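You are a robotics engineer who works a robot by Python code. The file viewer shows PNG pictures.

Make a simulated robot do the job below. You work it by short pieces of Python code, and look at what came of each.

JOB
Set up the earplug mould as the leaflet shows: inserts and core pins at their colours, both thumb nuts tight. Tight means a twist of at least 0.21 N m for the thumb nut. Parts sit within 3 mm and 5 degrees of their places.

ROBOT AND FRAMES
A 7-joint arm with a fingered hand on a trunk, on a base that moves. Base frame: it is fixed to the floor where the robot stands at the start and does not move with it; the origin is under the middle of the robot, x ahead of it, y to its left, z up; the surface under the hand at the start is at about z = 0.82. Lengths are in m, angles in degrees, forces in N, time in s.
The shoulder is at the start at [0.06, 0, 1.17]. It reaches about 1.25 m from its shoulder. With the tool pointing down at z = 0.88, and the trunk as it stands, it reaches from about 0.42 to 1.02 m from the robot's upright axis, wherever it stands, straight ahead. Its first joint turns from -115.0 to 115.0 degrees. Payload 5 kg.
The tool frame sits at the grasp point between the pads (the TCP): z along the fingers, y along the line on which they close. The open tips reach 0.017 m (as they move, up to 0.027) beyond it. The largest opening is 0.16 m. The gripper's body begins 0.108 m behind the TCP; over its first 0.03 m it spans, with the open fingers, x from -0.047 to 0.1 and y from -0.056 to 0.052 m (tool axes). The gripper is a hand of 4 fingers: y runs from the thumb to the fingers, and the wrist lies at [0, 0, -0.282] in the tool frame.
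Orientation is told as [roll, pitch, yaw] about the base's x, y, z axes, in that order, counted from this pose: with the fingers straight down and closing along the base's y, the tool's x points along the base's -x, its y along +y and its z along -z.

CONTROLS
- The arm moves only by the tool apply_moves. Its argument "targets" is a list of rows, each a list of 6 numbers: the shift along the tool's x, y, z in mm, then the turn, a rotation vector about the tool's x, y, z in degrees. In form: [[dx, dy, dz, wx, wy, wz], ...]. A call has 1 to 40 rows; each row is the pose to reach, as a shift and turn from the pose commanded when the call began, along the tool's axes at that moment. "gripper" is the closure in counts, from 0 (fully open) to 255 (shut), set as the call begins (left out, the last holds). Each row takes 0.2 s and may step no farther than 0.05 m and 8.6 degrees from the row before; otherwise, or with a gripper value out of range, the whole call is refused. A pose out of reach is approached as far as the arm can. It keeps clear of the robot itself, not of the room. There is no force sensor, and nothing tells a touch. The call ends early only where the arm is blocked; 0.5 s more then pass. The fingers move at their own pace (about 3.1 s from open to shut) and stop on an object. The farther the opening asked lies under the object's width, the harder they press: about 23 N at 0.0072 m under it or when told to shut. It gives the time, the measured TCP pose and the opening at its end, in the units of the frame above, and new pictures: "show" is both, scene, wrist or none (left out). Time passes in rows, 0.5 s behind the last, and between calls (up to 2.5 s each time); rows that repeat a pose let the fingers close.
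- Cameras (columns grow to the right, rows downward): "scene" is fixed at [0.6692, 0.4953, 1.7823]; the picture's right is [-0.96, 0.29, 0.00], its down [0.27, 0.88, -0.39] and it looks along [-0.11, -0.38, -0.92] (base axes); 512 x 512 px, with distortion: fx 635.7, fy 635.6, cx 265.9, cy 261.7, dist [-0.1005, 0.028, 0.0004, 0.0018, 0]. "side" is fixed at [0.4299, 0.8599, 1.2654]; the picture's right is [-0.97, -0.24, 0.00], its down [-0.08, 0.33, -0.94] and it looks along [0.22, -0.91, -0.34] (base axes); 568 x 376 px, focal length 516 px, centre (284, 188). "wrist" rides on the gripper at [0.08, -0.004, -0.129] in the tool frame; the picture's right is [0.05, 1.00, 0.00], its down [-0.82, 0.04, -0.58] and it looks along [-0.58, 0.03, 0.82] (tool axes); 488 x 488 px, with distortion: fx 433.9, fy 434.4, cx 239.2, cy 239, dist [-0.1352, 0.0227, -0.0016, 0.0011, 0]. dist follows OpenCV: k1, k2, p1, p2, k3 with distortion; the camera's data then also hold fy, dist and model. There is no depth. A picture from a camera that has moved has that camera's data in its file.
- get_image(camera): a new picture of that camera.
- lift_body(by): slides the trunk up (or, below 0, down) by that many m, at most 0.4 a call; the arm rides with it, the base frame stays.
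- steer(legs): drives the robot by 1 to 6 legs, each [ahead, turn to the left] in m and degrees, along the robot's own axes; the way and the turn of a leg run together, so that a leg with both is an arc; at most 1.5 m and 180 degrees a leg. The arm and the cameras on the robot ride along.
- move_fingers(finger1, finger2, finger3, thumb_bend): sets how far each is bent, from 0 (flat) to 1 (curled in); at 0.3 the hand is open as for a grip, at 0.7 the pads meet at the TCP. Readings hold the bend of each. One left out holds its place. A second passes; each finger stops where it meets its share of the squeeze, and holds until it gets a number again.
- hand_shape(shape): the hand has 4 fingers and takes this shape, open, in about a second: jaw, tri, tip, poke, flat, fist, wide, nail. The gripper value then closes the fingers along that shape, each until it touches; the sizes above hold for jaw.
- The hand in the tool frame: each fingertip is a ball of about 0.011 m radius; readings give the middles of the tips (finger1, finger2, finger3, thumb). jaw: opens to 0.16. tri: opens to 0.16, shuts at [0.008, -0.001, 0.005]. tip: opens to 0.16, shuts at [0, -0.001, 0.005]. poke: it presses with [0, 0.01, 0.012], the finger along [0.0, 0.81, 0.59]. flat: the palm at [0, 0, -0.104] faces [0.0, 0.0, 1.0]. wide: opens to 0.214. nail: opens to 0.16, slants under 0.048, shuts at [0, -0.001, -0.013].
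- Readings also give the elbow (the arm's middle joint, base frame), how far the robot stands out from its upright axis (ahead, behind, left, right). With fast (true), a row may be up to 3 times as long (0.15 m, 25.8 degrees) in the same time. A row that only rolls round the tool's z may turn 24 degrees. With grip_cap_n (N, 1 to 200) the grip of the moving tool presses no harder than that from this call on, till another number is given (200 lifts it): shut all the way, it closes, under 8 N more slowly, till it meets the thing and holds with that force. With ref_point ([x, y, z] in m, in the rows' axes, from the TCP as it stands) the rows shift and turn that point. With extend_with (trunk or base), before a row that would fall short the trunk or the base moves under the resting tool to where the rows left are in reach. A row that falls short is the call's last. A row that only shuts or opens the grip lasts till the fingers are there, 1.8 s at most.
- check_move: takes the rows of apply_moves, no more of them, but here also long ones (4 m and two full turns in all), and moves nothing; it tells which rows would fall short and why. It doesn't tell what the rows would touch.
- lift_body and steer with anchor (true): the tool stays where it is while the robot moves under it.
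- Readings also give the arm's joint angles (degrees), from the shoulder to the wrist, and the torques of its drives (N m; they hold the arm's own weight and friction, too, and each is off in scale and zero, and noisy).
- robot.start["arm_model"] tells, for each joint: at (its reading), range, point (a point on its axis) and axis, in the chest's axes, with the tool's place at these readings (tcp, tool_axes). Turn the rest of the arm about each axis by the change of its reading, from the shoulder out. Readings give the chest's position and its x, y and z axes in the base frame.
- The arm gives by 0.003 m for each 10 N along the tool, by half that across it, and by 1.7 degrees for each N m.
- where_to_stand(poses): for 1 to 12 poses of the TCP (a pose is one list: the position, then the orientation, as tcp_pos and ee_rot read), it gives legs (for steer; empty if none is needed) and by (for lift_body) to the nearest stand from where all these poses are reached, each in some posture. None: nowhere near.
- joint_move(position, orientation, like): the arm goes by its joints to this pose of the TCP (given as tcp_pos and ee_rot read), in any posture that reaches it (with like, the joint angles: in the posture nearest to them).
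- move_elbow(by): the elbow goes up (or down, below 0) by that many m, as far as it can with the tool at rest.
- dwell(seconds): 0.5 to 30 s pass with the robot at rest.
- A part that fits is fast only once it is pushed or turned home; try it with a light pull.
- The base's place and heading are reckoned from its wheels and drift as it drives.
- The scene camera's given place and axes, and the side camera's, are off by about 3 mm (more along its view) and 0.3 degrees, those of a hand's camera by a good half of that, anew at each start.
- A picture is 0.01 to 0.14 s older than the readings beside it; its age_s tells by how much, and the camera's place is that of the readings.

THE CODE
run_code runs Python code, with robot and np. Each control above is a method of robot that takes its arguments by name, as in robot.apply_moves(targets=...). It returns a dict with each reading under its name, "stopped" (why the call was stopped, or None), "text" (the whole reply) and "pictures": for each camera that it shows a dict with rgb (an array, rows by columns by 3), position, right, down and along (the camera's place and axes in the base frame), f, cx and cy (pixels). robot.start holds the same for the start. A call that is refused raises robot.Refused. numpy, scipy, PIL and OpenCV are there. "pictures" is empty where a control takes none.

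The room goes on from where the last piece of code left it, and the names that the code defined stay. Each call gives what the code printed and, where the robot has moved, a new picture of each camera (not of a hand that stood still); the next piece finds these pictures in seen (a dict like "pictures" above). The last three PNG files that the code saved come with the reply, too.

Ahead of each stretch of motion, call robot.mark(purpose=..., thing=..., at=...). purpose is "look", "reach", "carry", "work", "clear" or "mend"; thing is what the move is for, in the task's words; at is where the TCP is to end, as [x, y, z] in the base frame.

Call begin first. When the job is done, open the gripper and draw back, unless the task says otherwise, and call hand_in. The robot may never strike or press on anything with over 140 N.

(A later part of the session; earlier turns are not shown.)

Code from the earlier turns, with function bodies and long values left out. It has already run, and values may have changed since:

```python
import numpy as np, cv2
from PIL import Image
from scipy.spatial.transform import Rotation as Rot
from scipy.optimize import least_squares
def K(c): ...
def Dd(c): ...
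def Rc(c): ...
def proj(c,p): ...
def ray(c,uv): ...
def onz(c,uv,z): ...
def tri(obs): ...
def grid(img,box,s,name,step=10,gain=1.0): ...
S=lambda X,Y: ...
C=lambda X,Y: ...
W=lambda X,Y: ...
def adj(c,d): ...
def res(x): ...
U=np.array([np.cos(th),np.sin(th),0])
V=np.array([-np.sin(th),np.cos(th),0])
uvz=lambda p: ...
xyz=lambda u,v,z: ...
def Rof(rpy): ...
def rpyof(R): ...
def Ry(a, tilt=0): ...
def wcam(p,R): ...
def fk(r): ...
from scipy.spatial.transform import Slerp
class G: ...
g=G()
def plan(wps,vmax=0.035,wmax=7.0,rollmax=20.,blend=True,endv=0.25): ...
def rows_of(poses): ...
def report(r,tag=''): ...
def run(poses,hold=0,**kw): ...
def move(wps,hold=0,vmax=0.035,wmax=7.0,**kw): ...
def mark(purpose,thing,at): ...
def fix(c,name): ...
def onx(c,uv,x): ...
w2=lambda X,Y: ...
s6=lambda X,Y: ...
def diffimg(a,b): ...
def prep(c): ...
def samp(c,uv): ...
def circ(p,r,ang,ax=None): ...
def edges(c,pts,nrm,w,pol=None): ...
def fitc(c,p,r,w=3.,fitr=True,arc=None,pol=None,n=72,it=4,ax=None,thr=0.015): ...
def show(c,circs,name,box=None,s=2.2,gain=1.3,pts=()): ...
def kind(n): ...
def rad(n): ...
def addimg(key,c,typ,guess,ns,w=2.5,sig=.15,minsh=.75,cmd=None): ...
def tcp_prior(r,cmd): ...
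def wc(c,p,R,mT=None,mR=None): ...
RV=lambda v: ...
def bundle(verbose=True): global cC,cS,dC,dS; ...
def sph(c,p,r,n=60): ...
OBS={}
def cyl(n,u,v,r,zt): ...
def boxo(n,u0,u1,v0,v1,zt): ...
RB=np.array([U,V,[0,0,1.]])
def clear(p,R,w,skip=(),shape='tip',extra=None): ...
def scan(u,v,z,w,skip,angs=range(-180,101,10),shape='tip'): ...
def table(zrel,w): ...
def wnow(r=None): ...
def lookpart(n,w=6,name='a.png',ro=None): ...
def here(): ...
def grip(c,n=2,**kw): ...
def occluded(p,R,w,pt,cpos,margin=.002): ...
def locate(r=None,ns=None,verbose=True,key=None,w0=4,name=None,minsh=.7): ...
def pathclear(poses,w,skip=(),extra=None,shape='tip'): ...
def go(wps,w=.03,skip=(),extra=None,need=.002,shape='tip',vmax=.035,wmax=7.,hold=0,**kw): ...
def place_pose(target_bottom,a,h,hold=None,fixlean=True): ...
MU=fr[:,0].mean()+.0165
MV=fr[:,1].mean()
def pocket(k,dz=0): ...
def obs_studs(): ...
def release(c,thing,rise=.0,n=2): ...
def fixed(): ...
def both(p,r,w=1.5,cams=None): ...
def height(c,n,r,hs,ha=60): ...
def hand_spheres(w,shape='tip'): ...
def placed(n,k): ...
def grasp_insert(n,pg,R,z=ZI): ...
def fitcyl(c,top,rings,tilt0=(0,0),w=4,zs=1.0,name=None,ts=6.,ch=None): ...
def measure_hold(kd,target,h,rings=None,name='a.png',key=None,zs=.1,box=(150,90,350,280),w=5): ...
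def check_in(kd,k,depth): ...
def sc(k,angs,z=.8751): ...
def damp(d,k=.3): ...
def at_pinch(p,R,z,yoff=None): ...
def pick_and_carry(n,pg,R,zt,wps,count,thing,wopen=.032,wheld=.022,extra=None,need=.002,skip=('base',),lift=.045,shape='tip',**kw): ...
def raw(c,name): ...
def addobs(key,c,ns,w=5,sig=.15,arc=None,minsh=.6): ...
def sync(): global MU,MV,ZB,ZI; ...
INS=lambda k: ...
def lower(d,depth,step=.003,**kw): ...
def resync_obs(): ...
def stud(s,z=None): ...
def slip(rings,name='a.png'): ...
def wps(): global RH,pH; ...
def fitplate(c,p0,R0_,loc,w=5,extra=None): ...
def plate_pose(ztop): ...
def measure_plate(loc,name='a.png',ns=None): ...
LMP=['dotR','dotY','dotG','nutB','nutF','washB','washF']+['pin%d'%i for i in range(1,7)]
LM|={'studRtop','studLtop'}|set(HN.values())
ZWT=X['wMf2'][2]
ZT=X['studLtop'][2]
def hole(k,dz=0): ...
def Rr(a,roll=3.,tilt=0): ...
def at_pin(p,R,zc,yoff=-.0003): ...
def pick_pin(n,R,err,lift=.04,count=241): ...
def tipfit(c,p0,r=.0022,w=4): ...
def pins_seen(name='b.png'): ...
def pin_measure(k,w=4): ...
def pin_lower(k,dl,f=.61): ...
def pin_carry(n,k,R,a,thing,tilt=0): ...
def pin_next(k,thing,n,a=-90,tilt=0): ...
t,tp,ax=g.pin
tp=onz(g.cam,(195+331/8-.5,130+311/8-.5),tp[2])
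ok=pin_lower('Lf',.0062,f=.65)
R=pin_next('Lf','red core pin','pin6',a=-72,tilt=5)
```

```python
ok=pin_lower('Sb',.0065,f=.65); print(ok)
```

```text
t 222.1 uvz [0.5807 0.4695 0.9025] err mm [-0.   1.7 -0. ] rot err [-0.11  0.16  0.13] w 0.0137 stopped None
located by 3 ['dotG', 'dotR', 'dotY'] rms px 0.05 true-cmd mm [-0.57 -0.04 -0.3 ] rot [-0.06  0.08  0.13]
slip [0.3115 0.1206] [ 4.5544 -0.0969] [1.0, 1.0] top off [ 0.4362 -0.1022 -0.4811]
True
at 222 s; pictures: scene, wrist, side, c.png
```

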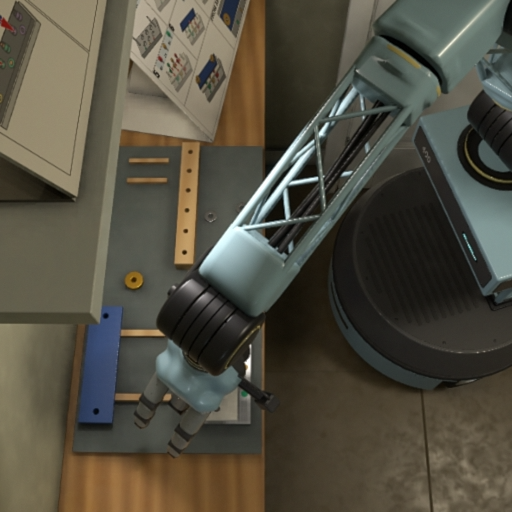

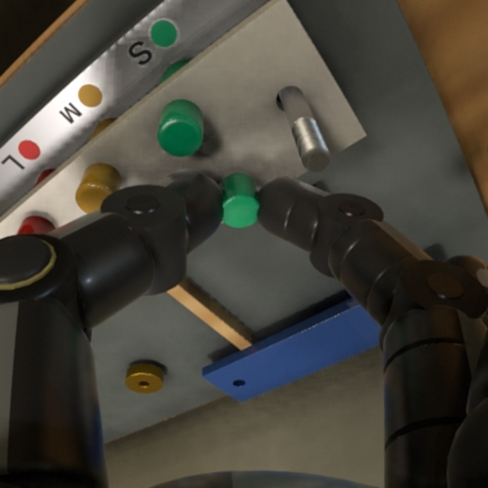

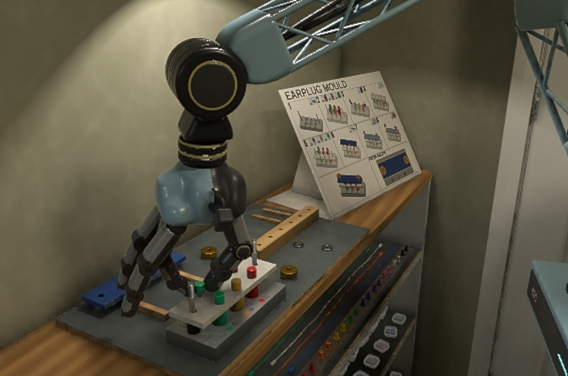

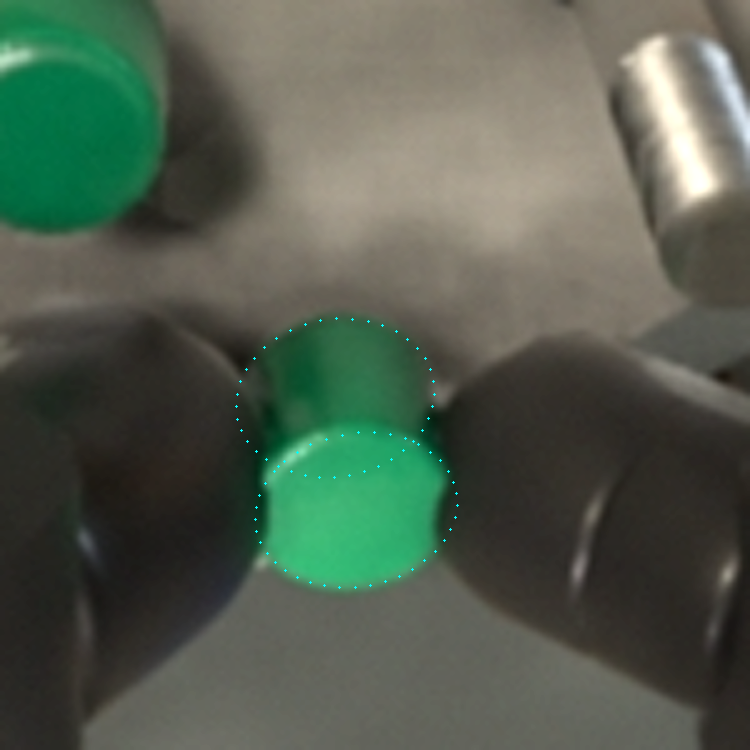

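```python
print(g.log[-1][2].keys())
for p,Rm,r in g.log:
    if r['grip_width']>.05:
        print(r['time_s'],np.round(uvz(p),4),r['grip_width'],{k:r[k] for k in r if 'tip' in k or 'shape' in k})
```

```text
dict_keys(['stopped', 'text', 'time_s', 'tcp_pos', 'ee_rot', 'grip_width', 'shape', 'bend', 'fingertips', 'joint angles', 'joint torques', 'elbow', "joints allow a turn about the tool's z of", 'trunk travel left (down, up)', 'robot x, y, heading', 'stands out', 'chest position', 'chest axes'])
4.5 [0.5297 0.2235 1.1112] 0.1601 {'shape': 'jaw', 'fingertips': [[0.0301, 0.0901, 0.0061], [0.0002, 0.0902, 0.0061], [-0.0304, 0.0899, 0.0057], [0.0004, -0.0921, 0.0045]]}
5.4 [0.5297 0.2235 1.1112] 0.1601 {'shape': 'tip', 'fingertips': [[0.0296, 0.1212, -0.0119], [0.0002, 0.0902, 0.0061], [-0.0299, 0.1212, -0.0119], [0.0002, -0.0935, 0.0042]]}
8.2 [0.53 0.12 1.06] 0.1601 {'shape': 'tip', 'fingertips': [[0.0301, 0.1249, -0.0159], [0.0002, 0.0902, 0.0061], [-0.0298, 0.1246, -0.0148], [0.0002, -0.0935, 0.0042]]}
119.0 [0.58  0.37  0.955] 0.1682 {'shape': 'wide', 'fingertips': [[0.0298, 0.1195, -0.0108], [-0.0001, 0.1115, -0.0065], [-0.0294, 0.1177, -0.0121], [0.0003, -0.1152, -0.0118]]}
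122.3 [0.6445 0.4274 0.885 ] 0.1971 {'shape': 'wide', 'fingertips': [[0.0304, 0.1086, -0.0063], [-0.0003, 0.1082, -0.0047], [-0.0294, 0.1088, -0.0051], [0.0006, -0.1101, -0.0082]]}
123.6 [0.6415 0.4274 0.845 ] 0.1971 {'shape': 'wide', 'fingertips': [[0.0304, 0.1086, -0.0063], [-0.0003, 0.1082, -0.0047], [-0.0294, 0.1088, -0.0051], [0.0006, -0.1101, -0.0082]]}
126.3 [0.6415 0.4274 0.867 ] 0.1757 {'shape': 'wide', 'fingertips': [[0.0302, 0.0943, 0.0045], [0.0002, 0.0976, 0.0019], [-0.0295, 0.0987, 0.0028], [0.0004, -0.1024, -0.0016]]}
128.7 [0.546  0.4301 0.933 ] 0.17 {'shape': 'wide', 'fingertips': [[0.0305, 0.0968, 0.0031], [0.0004, 0.0971, 0.0027], [-0.0303, 0.0958, 0.0023], [0.0006, -0.0994, 0.0013]]}
132.2 [0.654 0.428 0.878] 0.0753 {'shape': 'wide', 'fingertips': [[0.0303, 0.0395, 0.0064], [-0.0004, 0.0402, 0.0065], [-0.0294, 0.0405, 0.0066], [-0.0001, -0.061, 0.0035]]}
134.5 [0.654 0.428 0.893] 0.0582 {'shape': 'wide', 'fingertips': [[0.0303, 0.0395, 0.0064], [0.0001, 0.0385, 0.0054], [-0.0295, 0.0388, 0.0059], [0.0007, -0.041, 0.0033]]}
135.8 [0.655  0.4278 0.86  ] 0.0582 {'shape': 'wide', 'fingertips': [[0.0303, 0.0395, 0.0064], [0.0001, 0.0385, 0.0054], [-0.0295, 0.0388, 0.0059], [0.0007, -0.041, 0.0033]]}
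136.9 [0.6637 0.4278 0.86  ] 0.0668 {'shape': 'wide', 'fingertips': [[0.0303, 0.043, 0.0064], [0.0002, 0.0433, 0.0055], [-0.0306, 0.0425, 0.0069], [-0.0002, -0.0456, 0.0043]]}
138.3 [0.6589 0.4275 0.8503] 0.0625 {'shape': 'wide', 'fingertips': [[0.0311, 0.0422, 0.0058], [-0.0002, 0.0417, 0.0064], [-0.0298, 0.0411, 0.0066], [0.0005, -0.0434, 0.0034]]}
140.7 [0.6589 0.4275 0.8803] 0.0542 {'shape': 'wide', 'fingertips': [[0.0301, 0.0369, 0.0058], [0.0006, 0.0372, 0.0064], [-0.0303, 0.0369, 0.0066], [0.0006, -0.0384, 0.0039]]}
143.0 [0.5644 0.4294 0.9347] 0.0542 {'shape': 'wide', 'fingertips': [[0.0301, 0.0369, 0.0058], [0.0006, 0.0372, 0.0064], [-0.0303, 0.0369, 0.0066], [0.0006, -0.0384, 0.0039]]}
144.7 [0.564  0.429  0.9217] 0.0542 {'shape': 'wide', 'fingertips': [[0.0301, 0.0369, 0.0058], [0.0006, 0.0372, 0.0064], [-0.0303, 0.0369, 0.0066], [0.0006, -0.0384, 0.0039]]}
146.4 [0.5639 0.4292 0.8813] 0.0542 {'shape': 'wide', 'fingertips': [[0.0301, 0.0369, 0.0058], [0.0006, 0.0372, 0.0064], [-0.0303, 0.0369, 0.0066], [0.0006, -0.0384, 0.0039]]}
147.9 [0.5639 0.4292 0.8813] 0.0671 {'shape': 'wide', 'fingertips': [[0.0301, 0.0437, 0.006], [-0.0002, 0.0445, 0.0059], [-0.0302, 0.0438, 0.0062], [0.0001, -0.0459, 0.0039]]}
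149.2 [0.5689 0.4142 0.9493] 0.0672 {'shape': 'wide', 'fingertips': [[0.0301, 0.0437, 0.006], [-0.0002, 0.0445, 0.0059], [-0.0302, 0.0438, 0.0062], [0.0001, -0.0459, 0.0039]]}
150.1 [0.5689 0.4142 0.9493] 0.1601 {'shape': 'tip', 'fingertips': [[0.0301, 0.1205, -0.0116], [-0.0003, 0.0904, 0.0072], [-0.0303, 0.1173, -0.0089], [0.0003, -0.0892, 0.0063]]}
at 222 s; pictures: none, as the robot has not moved
```

```python
fS,fC=fixed(); pT,RT,cw=locate()
ZBT=.8485
ims=[]
for s,v in(('R',.4275-.074),('L',.4275+.074)):
    for nm,cc in(('scene',fC),('wrist',cw),('side',fS)):
        p0=xyz(.7425,v,ZBT); q=proj(cc,p0)
        if not(5<q[0]<cc['rgb'].shape[1]-5 and 5<q[1]<cc['rgb'].shape[0]-5): continue
        pp,rr,e,sh=fitc(cc,p0,.0044,w=2.5 if nm!='wrist' else 4)
        print(s,nm,uvz(pp),round(rr*1e3,2),round(e,2),sh)
def rect(uc,vc,z,hu=.0245,hv=.09,yaw=0):
    out=[]
    for t in np.linspace(-1,1,25):
        for a,b in((t*hu,hv),(t*hu,-hv),(hu,t*hv),(-hu,t*hv)):
            out.append(xyz(uc+a*np.cos(yaw)-b*np.sin(yaw),vc+a*np.sin(yaw)+b*np.cos(yaw),z))
    return np.array(out)
def dots(c,P,name,box,s,gain=1.4,circs=()):
    im=show(c,circs,None,box,s,gain)
    for a in (proj(c,P)-[max(0,int(box[0])),max(0,int(box[1]))]+.5)*s:
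        if np.abs(a).max()<5000: cv2.circle(im,(int(a[0]),int(a[1])),1,(255,255,0),-1)
    if name: Image.fromarray(im).save(name)
    return im
P=rect(.7425,.4275,ZBT)
dots(fC,P,'a.png',(50,260,200,440),6);dots(cw,np.vstack([P,rect(.7425,.4275,ZBT-.0075)]),'b.png',(110,270,400,420),5,2.)
```

```text
located by 3 ['dotG', 'dotR', 'dotY'] rms px 0.05 true-cmd mm [-0.57 -0.04 -0.3 ] rot [-0.06  0.08  0.13]
R scene [0.7428 0.3539 0.8485] 4.2 0.01 1.0
R wrist [0.7428 0.3538 0.8485] 4.48 0.03 1.0
R side [0.7388 0.3525 0.8485] 0.01 0.21 0.6527777777777778
L scene [0.7435 0.5018 0.8485] 4.32 0.08 1.0
L wrist [0.7453 0.5033 0.8485] 7.4 0.22 0.3194444444444444
L side [0.7434 0.5022 0.8485] 4.23 0.06 1.0
at 222 s; pictures: a.png, b.png
```

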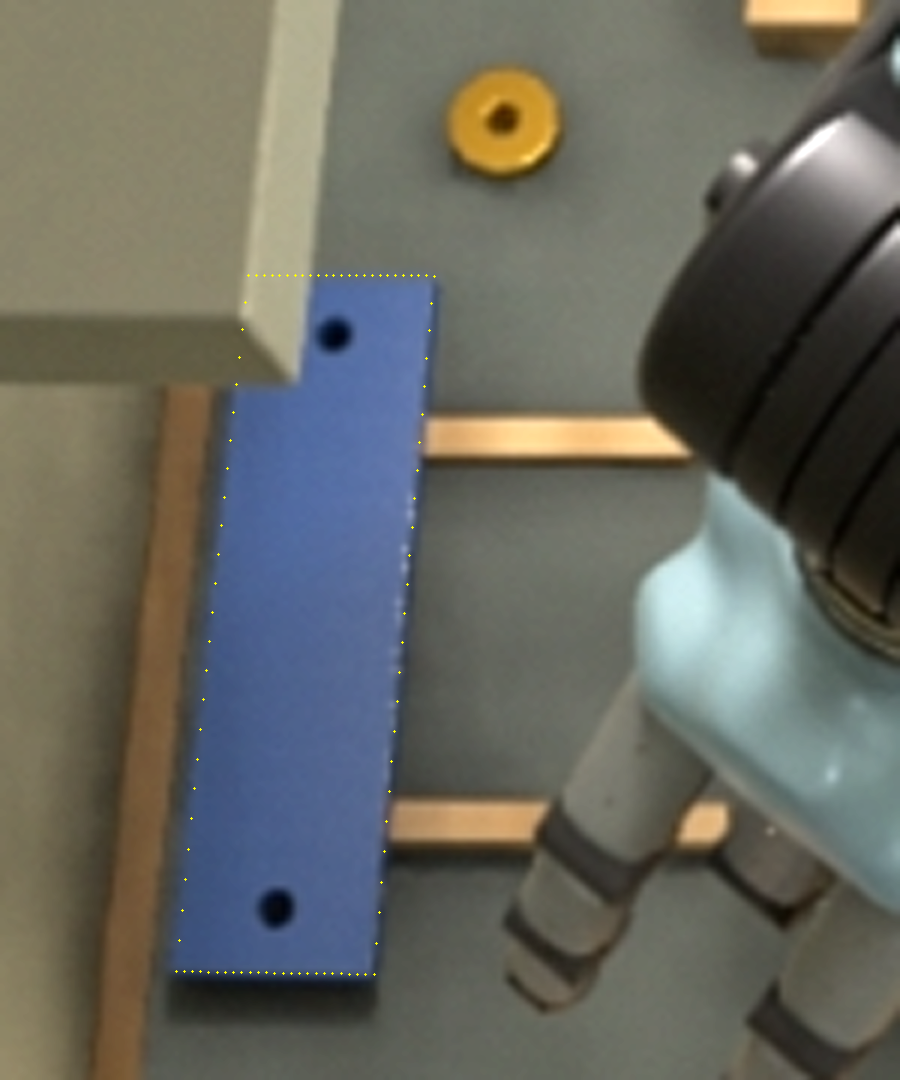

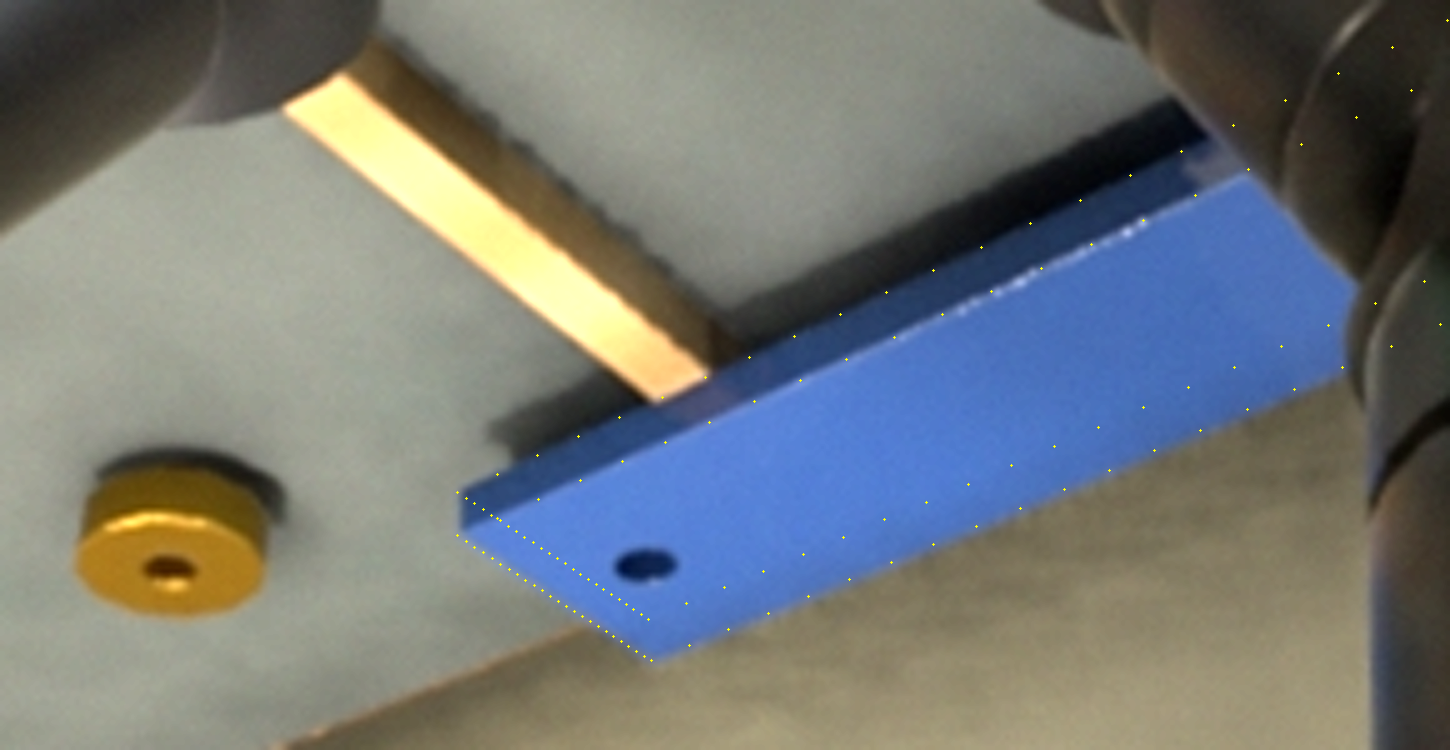

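```python
pin_next('Sb','green core pin',None)
LM.discard('pin6'); OBS.pop('pin6',None)
BU,BV=.7431,.4279; boxo('blue',BU-.025,BU+.025,BV-.09,BV+.09,.8487)
RE=Ry(0,6); Rm=Slerp([0,1],Rot.from_matrix([g.R,RE]))
mark('reach','blue plate',xyz(.732,BV,.846))
g.droop=True
r=go([(g.p+[0,0,.022],g.R,.016),(xyz(.586,.465,.947),Rm(.03).as_matrix()),(xyz(.63,.445,.942),Rm(.5).as_matrix()),(xyz(.68,BV,.915),RE)],w=.025,skip=('base','white','pnSb'),need=.001,wmax=8)
r=robot.hand_shape(shape='wide'); report(r); g.droop=False
print(r['fingertips'],r['elbow'],r['joint angles'])
pins_seen()
```

```text
t 223.8 uvz [0.58   0.4675 0.9024] err mm [-0.6 -0.4 -0.1] rot err [-0.11  0.16  0.13] w 0.0248 stopped None
clearance 4.6 mm to pnMb at row 0 of 8
 t 225.9 uvz [0.6797 0.4273 0.9148] err mm [-0.3 -0.6 -0.2] rot err [-0.12 -0.07 -0.03] w 0.0238 stopped None
 t 226.8 uvz [0.6799 0.4275 0.9144] err mm [-0.1 -0.4 -0.6] rot err [-0.15 -0.16 -0.13] w 0.1712 stopped None
[[0.0302, 0.1192, -0.0121], [0.0002, 0.1155, -0.009], [-0.0296, 0.12, -0.0115], [-0.0001, -0.1131, -0.0101]] [0.3422, 0.0319, 1.3122] [-3.3, 29.7, 21.8, 82.6, -16.1, 65.4, -44.9]
Lb head top - hole [-1.7  3.1 15.6]
Lf head top - hole [ 0.2  0.4 13.2]
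Mb head top - hole [ 0.3 -0.2 13.7]
Mf head top - hole [ 0.3 -0.4 12.8]
Sb head top - hole [-0.2  1.  13.6]
Sf head top - hole [-0.1  0.2 13.1]
at 227 s; pictures: scene, wrist, side, b.png
```

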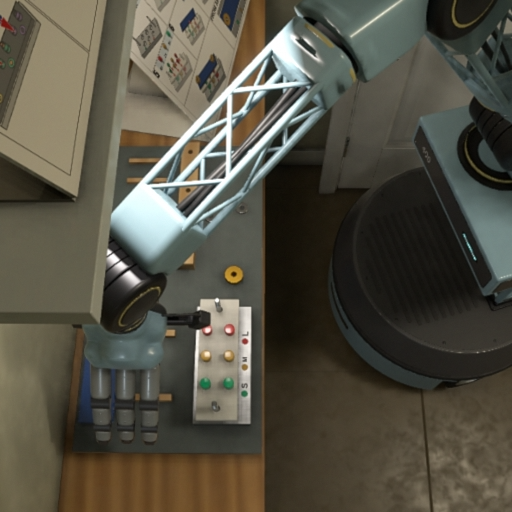

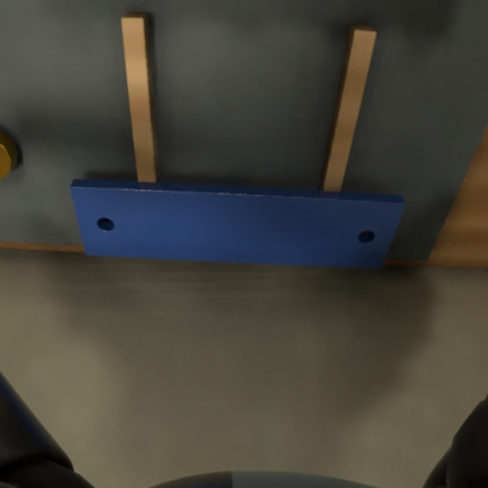

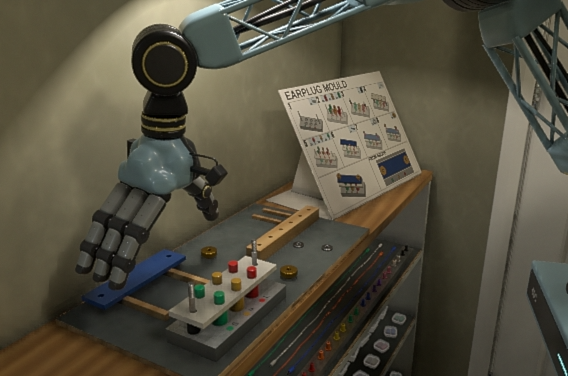

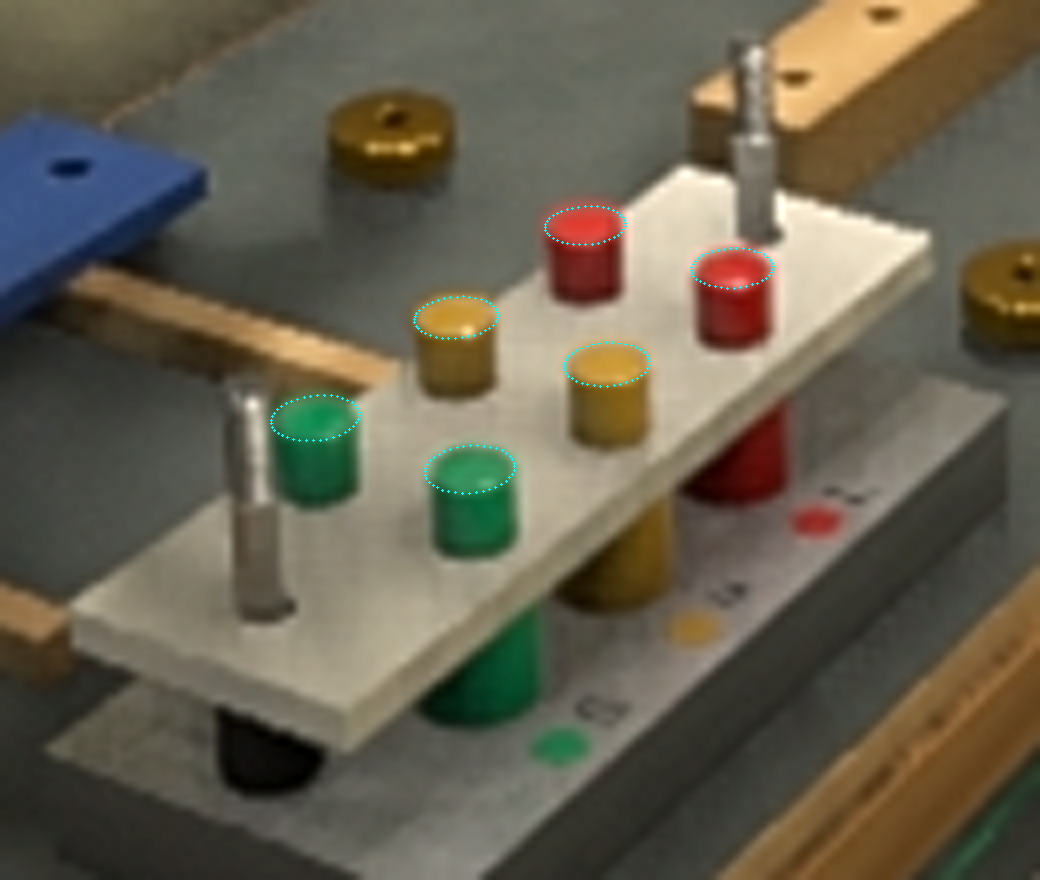

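```python
r=move([(xyz(.726,BV,.876),RE),(xyz(.732,BV,.864),RE,.02),(xyz(.732,BV,.846),RE,.012)],gripper=22,show='wrist')
print(r['fingertips'])
for t in r['fingertips']: print(np.round(uvz(g.p+g.R@np.array(t)),4))
```

```text
t 228.5 uvz [0.7321 0.4285 0.846 ] err mm [0.1 0.6 0. ] rot err [-0.15 -0.16 -0.13] w 0.1958 stopped None
[[0.0301, 0.1067, -0.0051], [-0.0003, 0.1067, -0.0038], [-0.0306, 0.106, -0.0037], [0.0001, -0.1081, -0.0058]]
[0.7015 0.5346 0.8479]
[0.7319 0.5346 0.8498]
[0.762  0.5339 0.8529]
[0.7313 0.3198 0.8518]
at 229 s; pictures: scene, wrist, side
```

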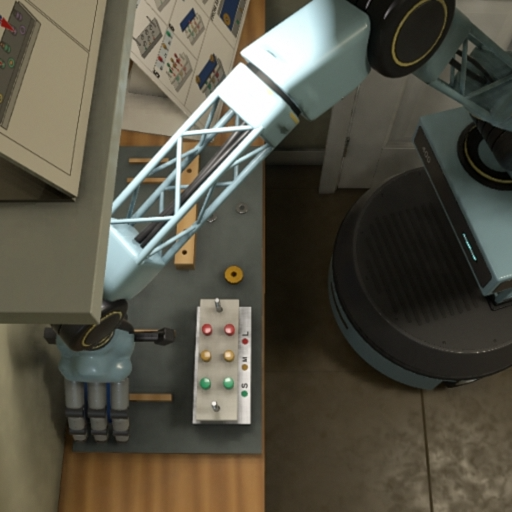

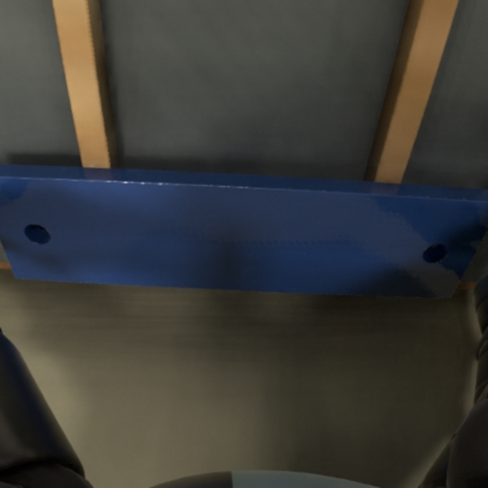

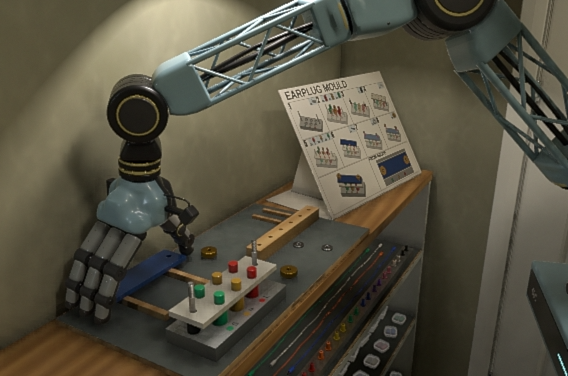

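```python
mark('work','blue plate',xyz(.677,BV,.846))
poses=plan([(xyz(.677,BV,.8463),RE,.012)])
r=run([here()]*3+poses,gripper=46,show='wrist')
for t in r['fingertips']: print(np.round(uvz(g.p+g.R@np.array(t)),4))
fS,fC=fixed(); cw=wnow()
for s,v in(('R',BV-.074),('L',BV+.074)):
    for nm,cc in(('scene',fC),('wrist',cw),('side',fS)):
        p0=xyz(BU-.055,v,ZBT); pp,rr,e,sh=fitc(cc,p0,.0044,w=2.5 if nm!='wrist' else 6)
        print(s,nm,uvz(pp),round(rr*1e3,2),round(e,2),sh)
```

```text
t 231.2 uvz [0.6769 0.4281 0.8465] err mm [-0.1  0.2  0.2] rot err [-0.28 -0.23 -0.14] w 0.1784 stopped None
[0.6468 0.5221 0.8403]
[0.6767 0.528  0.8449]
[0.7071 0.527  0.8487]
[0.6769 0.3266 0.8481]
R scene [0.6856 0.3485 0.8485] 6.83 0.17 0.6944444444444444
R wrist [0.6869 0.3548 0.8485] 4.71 0.3 0.6388888888888888
R side [0.6903 0.3522 0.8485] 0.03 0.03 0.8888888888888888
L scene [0.6887 0.5007 0.8485] 6.32 0.26 0.5694444444444444
L wrist [0.6882 0.5018 0.8485] 5.23 0.21 0.6388888888888888
L side [0.6947 0.4946 0.8485] 6.26 0.23 0.6111111111111112
at 231 s; pictures: scene, wrist, side
```

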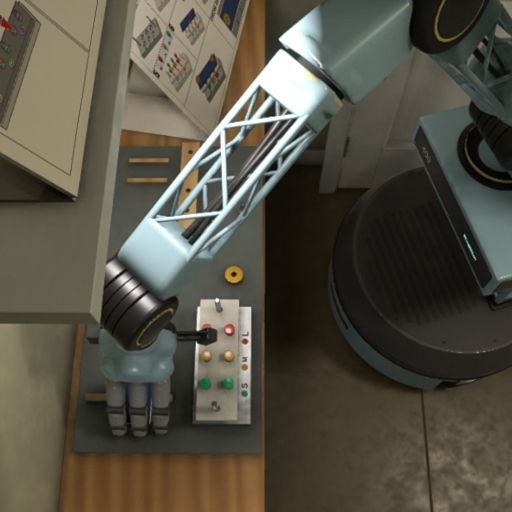

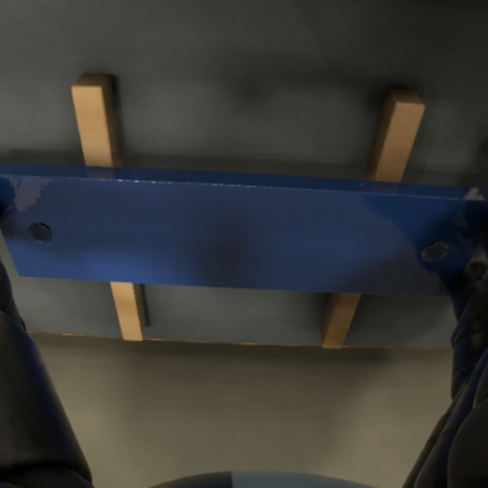

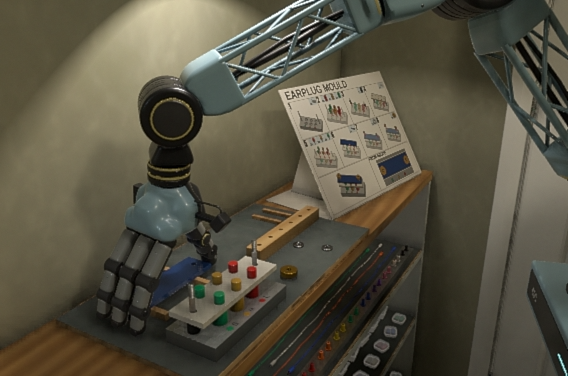

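```python
BU=.6878; boxo('blue',BU-.025,BU+.025,BV-.09,BV+.09,.8487)
mark('reach','blue plate',xyz(BU,BV,.8503))
r=run([here()]*2+plan([(xyz(.677,BV,.886),RE,.018)]),gripper=28)
RA=Ry(-90,0)
poses=plan([(xyz(.672,BV,.917),Ry(-18,3),.004),(xyz(.672,BV,.917),Ry(-70,0)),(xyz(.680,BV,.905),RA),(xyz(BU,BV,.882),RA,.012)],wmax=8.)
print(len(poses))
r=run(poses,gripper=178,show='wrist')
for t in r['fingertips']: print(np.round(uvz(g.p+g.R@np.array(t)),4))
```

```text
t 233.7 uvz [0.6782 0.4292 0.8865] err mm [1.2 1.3 0.5] rot err [-0.15 -0.16 -0.13] w 0.1889 stopped None
20
 t 238.1 uvz [0.6872 0.4293 0.8809] err mm [-0.6  1.4 -1.1] rot err [0.03 0.1  0.18] w 0.0638 stopped None
[0.7294 0.4572 0.8756]
[0.731  0.4277 0.8748]
[0.7309 0.3975 0.8769]
[0.6426 0.4284 0.8789]
at 238 s; pictures: scene, wrist, side
```

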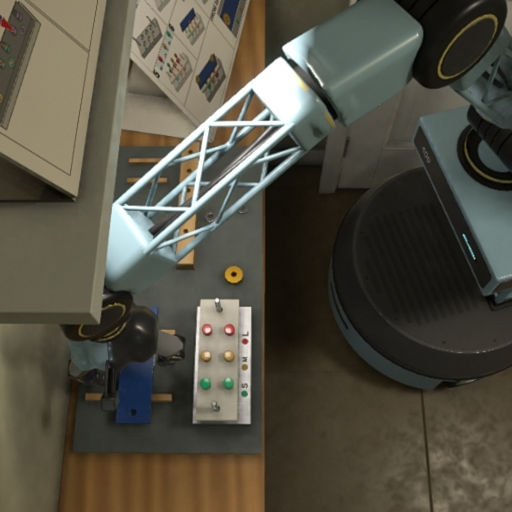

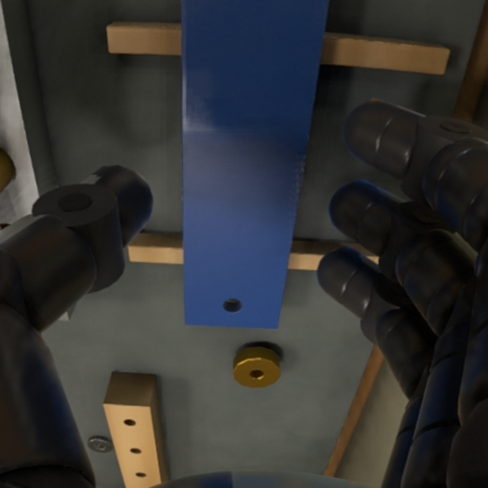

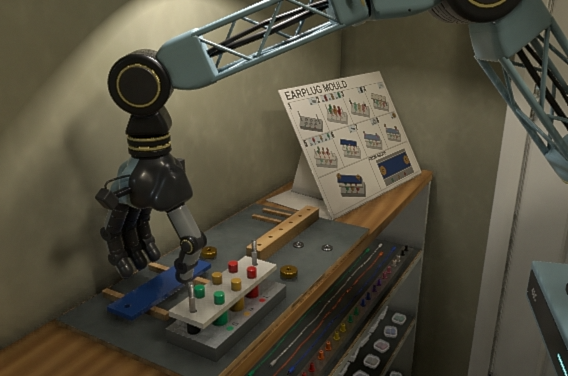

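```python
pT,RT,cw=locate(); g.true=(pT,RT)
fS,fC=fixed()
for s,v in(('R',BV-.074),('L',BV+.074)):
    for nm,cc in(('scene',fC),('wrist',cw),('side',fS)):
        p0=xyz(BU,v,ZBT); q=proj(cc,p0)
        if not(5<q[0]<cc['rgb'].shape[1]-5 and 5<q[1]<cc['rgb'].shape[0]-5): continue
        pp,rr,e,sh=fitc(cc,p0,.0044,w=2.5 if nm!='wrist' else 4)
        print(s,nm,uvz(pp),round(rr*1e3,2),round(e,2),sh)
def line_off(c,A,B,nrm,n=40,w=4,pol=None):
    P=np.linspace(A,B,n); q=proj(c,P); dq=proj(c,P+nrm*.001)-q; t=proj(c,P+(B-A)*.01)-q; nr=np.stack([t[:,1],-t[:,0]],1); nr/=np.linalg.norm(nr,axis=1)[:,None]
    k=(dq*nr).sum(1); nr*=np.sign(k)[:,None]; o,s=edges(c,q,nr,w,pol); return o/np.abs(k),s
for nm,A,B,nrm in(('front',xyz(BU-.025,BV-.088,ZBT),xyz(BU-.025,BV+.05,ZBT),-U),('back',xyz(BU+.025,BV-.088,ZBT),xyz(BU+.025,BV+.05,ZBT),U),('end',xyz(BU-.023,BV-.09,ZBT),xyz(BU+.023,BV-.09,ZBT),-V)):
    o,s=line_off(cw,A,B,nrm,n=14); print(nm,np.round(o,2))
_=dots(cw,rect(BU,BV,ZBT,.025),'a.png',(150,0,350,400),2.6,1.8,circs=g.out)
```

```text
located by 1 ['nutB'] rms px 0.07 true-cmd mm [ 0.17  1.11 -1.03] rot [0.04 0.04 0.11]
R scene [0.6861 0.3576 0.8485] 11.43 0.16 0.4444444444444444
R wrist [0.6876 0.3546 0.8485] 4.69 0.08 1.0
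R side [0.6827 0.3558 0.8485] 3.96 0.34 0.5555555555555556
L scene [0.6878 0.5024 0.8485] 4.15 0.1 1.0
L side [0.6876 0.5033 0.8485] 3.79 0.13 1.0
front [-0.14 -0.04 -0.12 -0.29 -0.4  -0.27 -0.6  -0.96 -1.09 -1.23 -1.26 -1.18 -1.34 -0.99]
back [-0.3  -0.28 -0.46 -0.26  0.05  0.08 -0.01  0.02  0.    0.48  0.72  0.56  0.59  0.75]
end [-0.96 -0.98 -1.09 -0.75 -0.86 -1.06 -0.71 -0.79 -0.92 -0.59 -0.75 -0.96 -0.64 -0.65]
at 238 s; pictures: a.png
```

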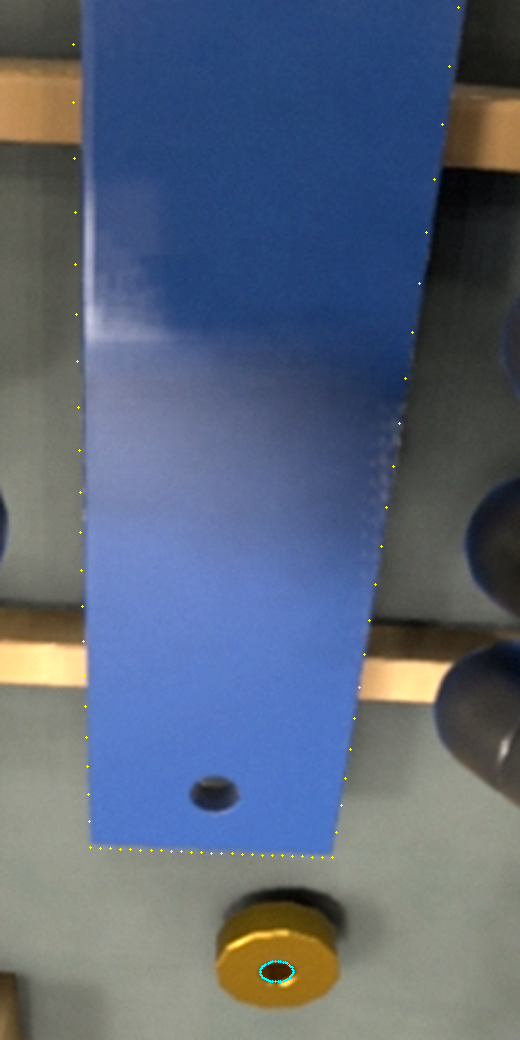

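```python
BU,BV=.6877,.4285; HW=.02475
mark('reach','blue plate',xyz(BU,BV,.8503))
pG=xyz(BU+.0003,BV-.0005,.8505)
r=move([(pG,RA,.011)],show='wrist')
for t in r['fingertips']: print(np.round(uvz(g.p+g.R@np.array(t)),4))
pT,RT,cw=locate(); g.true=(pT,RT)
g.ph=(RT.T@(xyz(BU,BV,ZBT)-pT),RT.T@RB.T)
mark('carry','blue plate',xyz(MU,MV,.903))
r=run([here()]*3+plan([(pG+[0,0,.03],RA,.008)]),gripper=208,show='wrist')
print(r['fingertips'])
```

```text
t 239.2 uvz [0.6887 0.4287 0.8504] err mm [ 0.7  0.7 -0.1] rot err [0.   0.   0.18] w 0.0638 stopped None
[0.7296 0.4573 0.8441]
[0.7312 0.4278 0.8433]
[0.7311 0.3976 0.8454]
[0.6428 0.4285 0.8474]
located by 1 ['nutB'] rms px 0.05 true-cmd mm [ 0.    0.54 -0.39] rot [ 0.02 -0.    0.08]
 t 241.8 uvz [0.6887 0.4288 0.8789] err mm [ 0.7  0.8 -1.6] rot err [0.   0.   0.18] w 0.0471 stopped None
[[0.0297, 0.0332, 0.0055], [-0.0008, 0.0336, 0.006], [-0.0298, 0.0335, 0.0056], [-0.0001, -0.034, 0.0034]]
at 242 s; pictures: scene, wrist, side
```

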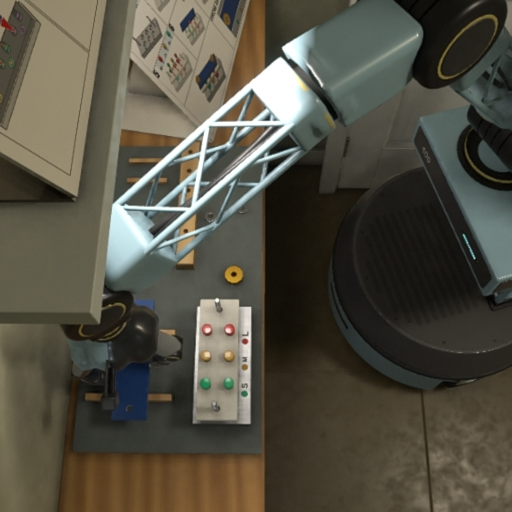

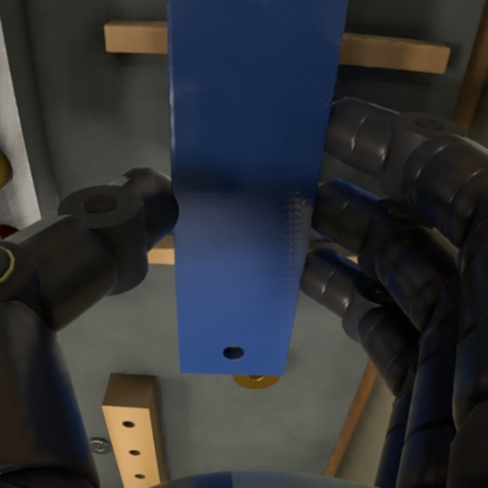

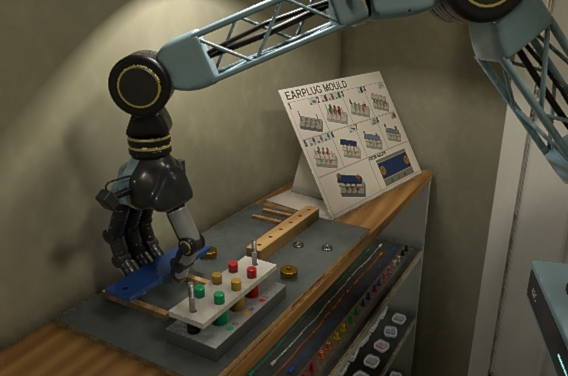

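```python
def fitblue(cams,p0,R0_,w=4,sp=2.,sr=25.):
    """cams: list of (cam, sigma px, holes, edge list[(A,B,normal,n)]) in plate axes (across, along, up)"""
    p,Rp=p0.copy(),R0_.copy()
    for ww in(w,2,1.5):
        obs=[]
        for c,sg,hs,es in cams:
            big=c is cams[0][0]
            for b in hs:
                q=p+Rp@np.array([0,b,0]); pp,rr,e,sh=fitc(c,q,.0045,w=ww if big else min(ww,2.5),ax=Rp[:,2])
                if sh>.6 and abs(rr-.0044)<.0008: obs.append(('h',c,sg,np.array([0,b,0]),proj(c,pp)))
            for A,B,nm,n in es:
                L=np.linspace(A,B,n); P=p+L@Rp.T; q=proj(c,P); t=proj(c,P+Rp@(np.array(B)-A)*.01)-q; nr=np.stack([t[:,1],-t[:,0]],1); nr/=np.linalg.norm(nr,axis=1)[:,None]
                nr*=np.sign(((proj(c,P+Rp@np.array(nm)*.001)-q)*nr).sum(1))[:,None]
                o,s=edges(c,q,nr,ww if big else min(ww,2.5),pol=[.6,.2,-.8]); ok=s>.015
                obs.append(('e',c,sg*np.sqrt(n/2),L[ok],(q+o[:,None]*nr)[ok],nr[ok]))
        def f(x):
            pp=p0+x[:3]*1e-3; RR=RV(x[3:]*1e-3)@R0_; out=[]
            for o in obs:
                if o[0]=='h': out.append((proj(o[1],pp+RR@o[3])-o[4])/o[2])
                elif len(o[3])>1: out.append(((proj(o[1],pp+o[3]@RR.T)-o[4])*o[5]).sum(1)/o[2])
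            return np.r_[np.concatenate(out),x[:3]/sp,x[3:]/sr]
        so=least_squares(f,np.zeros(6),loss='cauchy',f_scale=1.); p=p0+so.x[:3]*1e-3; Rp=RV(so.x[3:]*1e-3)@R0_
    for o in obs:
        if o[0]=='h': print('  hole',o[3][1],'res px',np.round(proj(o[1],p+Rp@o[3])-o[4],2))
        elif len(o[3])>1: rs=((proj(o[1],p+o[3]@Rp.T)-o[4])*o[5]).sum(1); print('  edge n',len(rs),'median',np.round(np.median(rs),2),'mad',np.round(np.median(abs(rs-np.median(rs))),2))
    print('plate',np.round(uvz(p),4),'tilt about u,v,z',np.round(Rot.from_matrix(RB@Rp).as_rotvec(degrees=True),2))
    return p,Rp
EW=[((-HW,-.086,0),(-HW,-.02,0),(-1,0,0),14),((-HW,.02,0),(-HW,.05,0),(-1,0,0),10),((HW,-.086,0),(HW,-.05,0),(1,0,0),10),((HW,.042,0),(HW,.055,0),(1,0,0),8),((-.022,-.09,0),(.022,-.09,0),(0,-1,0),14)]
def outline(p,Rp,z=0):
    return np.array([p+Rp@np.array([a,b,z]) for t in np.linspace(-1,1,25) for a,b in((t*HW,.09),(t*HW,-.09),(HW,t*.09),(-HW,t*.09))])
pT,RT,cw=locate(); fS,fC=fixed()
pb,Rb=fitblue([(cw,.2,[-.074],EW)],pT+RT@g.ph[0],RT@g.ph[1])
pb,Rb=fitblue([(cw,.2,[-.074],EW),(fC,.25,[.074],[]),(fS,.35,[.074],[])],pT+RT@g.ph[0],RT@g.ph[1])
new=(RT.T@(pb-pT),RT.T@Rb); print('in hand',np.round(new[0]*1e3,2),np.round(g.ph[0]*1e3,2))
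hs=[(pb+Rb@np.array([0,b,0]),.0045,(255,0,255),Rb[:,2]) for b in(-.074,.074)]
a=dots(cw,outline(pb,Rb),None,(150,0,370,400),2.4,1.8,hs); b=dots(fS,np.vstack([outline(pb,Rb),outline(pb,Rb,-.007)]),None,(95,225,215,321),10,1.5,hs)
Image.fromarray(np.hstack([a[:960],b[:960]])).save('a.png')
```

```text
no landmarks
  hole -0.074 res px [0.05 0.04]
  edge n 14 median 0.04 mad 0.05
  edge n 10 median -0.03 mad 0.16
  edge n 10 median 0.03 mad 0.04
  edge n 8 median -0.02 mad 0.07
  edge n 14 median -0.01 mad 0.06
plate [0.6888 0.4283 0.8786] tilt about u,v,z [0.08 0.43 0.09]
  hole -0.074 res px [0.05 0.06]
  edge n 14 median 0.01 mad 0.05
  edge n 10 median -0.05 mad 0.16
  edge n 10 median 0.01 mad 0.04
  edge n 8 median -0.02 mad 0.06
  edge n 14 median -0.01 mad 0.06
  hole 0.074 res px [-0.11  0.11]
  hole 0.074 res px [-0.04 -0.87]
plate [0.6888 0.4282 0.8785] tilt about u,v,z [0.1  0.39 0.09]
in hand [-0.26  0.42  1.19] [-0.04 -0.3   1.61]
at 242 s; pictures: a.png
```

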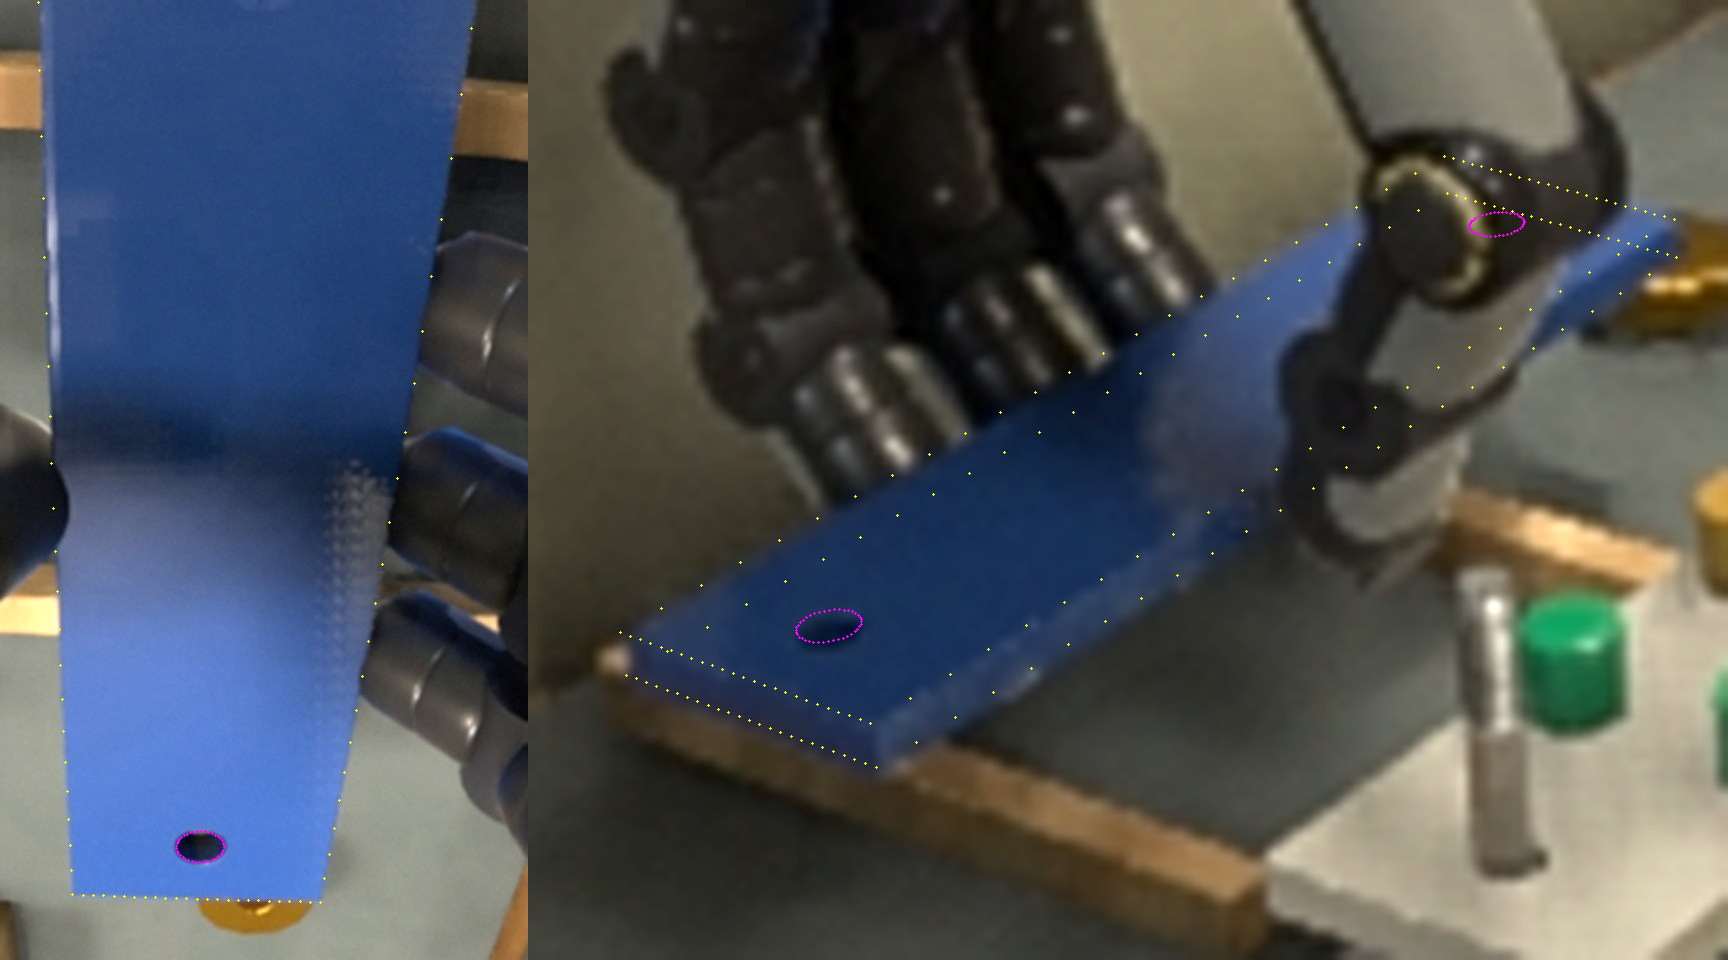

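```python
g.ph=new; TW=.007
pH,RH=plate_pose(ZT+TW+.004); print(uvz(pH))
OBS.pop('blue',None)
r=move([(xyz(.68,BV,.905),RA,.02),(xyz(.645,MV,.937),RH),(xyz(.585,MV,.940),RH),(pH,RH,.012)],hold=1,show='wrist')
def measure_blue(name='a.png'):
    pT,RT,cw=locate(ns=['dotR','dotY','dotG','nutB','nutF','washB','washF']); g.true=(pT,RT); g.cam=cw; o=list(g.out); fS,fC=fixed()
    p1,R1=fitblue([(cw,.2,[-.074],EW)],pT+RT@g.ph[0],RT@g.ph[1])
    pb,Rb=fitblue([(cw,.2,[-.074],EW),(fC,.25,[.074],[]),(fS,.5,[.074],[])],pT+RT@g.ph[0],RT@g.ph[1])
    new=(RT.T@(pb-pT),RT.T@Rb); print('moved in hand',np.round((new[0]-g.ph[0])*1e3,2)); g.ph=new
    for s,b in(('R',-.074),('L',.074)): print('hole',s,'underside - stud top',np.round(uvz(pb+Rb@np.array([0,b,-TW])-stud(s))*1e3,2),'wrist only',np.round(uvz(p1+R1@np.array([0,b,-TW])-stud(s))*1e3,2))
    hs=[(pb+Rb@np.array([0,b,0]),.0045,(255,0,255),Rb[:,2]) for b in(-.074,.074)]
    st=[(stud(s,z),.004,(0,255,255)) for s in'RL' for z in(ZT-.001,ZT-.02,ZWT)]
    dots(cw,outline(pb,Rb),name,(0,0,488,488),2.2,1.6,hs+o+st)
    a=dots(fS,np.vstack([outline(pb,Rb),outline(pb,Rb,-.007)]),None,(160,225,290,325),9,1.5,hs+st)
    b=dots(fC,outline(pb,Rb),None,(180,370,250,445),12,1.5,hs+st)
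    Image.fromarray(np.hstack([a[:900],b[:900]])).save('b.png')
    return pb,Rb
pb,Rb=measure_blue()
```

```text
[0.564  0.4286 0.9348]
 t 243.9 uvz [0.5637 0.4298 0.9339] err mm [-0.3  1.2 -0.9] rot err [ 0.19 -0.07  0.08] w 0.0472 stopped None
located by 2 ['dotG', 'dotY'] rms px 0.04 true-cmd mm [ 0.14  0.36 -0.65] rot [ 0.09 -0.04  0.05]
  hole -0.074 res px [ 0.12 -0.22]
  edge n 14 median -0.07 mad 0.06
  edge n 10 median 0.02 mad 0.23
  edge n 10 median -0.07 mad 0.05
  edge n 8 median -0.04 mad 0.1
  edge n 14 median 0.08 mad 0.07
plate [0.5647 0.4295 0.9328] tilt about u,v,z [-0.35  0.3   0.02]
  hole -0.074 res px [ 0.12 -0.19]
  edge n 14 median -0.09 mad 0.06
  edge n 10 median 0.02 mad 0.21
  edge n 10 median -0.09 mad 0.05
  edge n 8 median -0.04 mad 0.09
  edge n 14 median 0.09 mad 0.07
  hole 0.074 res px [-0.91 -0.02]
plate [0.5647 0.4294 0.9328] tilt about u,v,z [-0.32  0.28  0.03]
moved in hand [0.67 0.13 0.2 ]
hole R underside - stud top [0.27 1.   3.57] wrist only [0.27 1.07 3.62]
hole L underside - stud top [0.2  1.   2.74] wrist only [0.2  1.07 2.72]
at 244 s; pictures: scene, wrist, side, a.png
```

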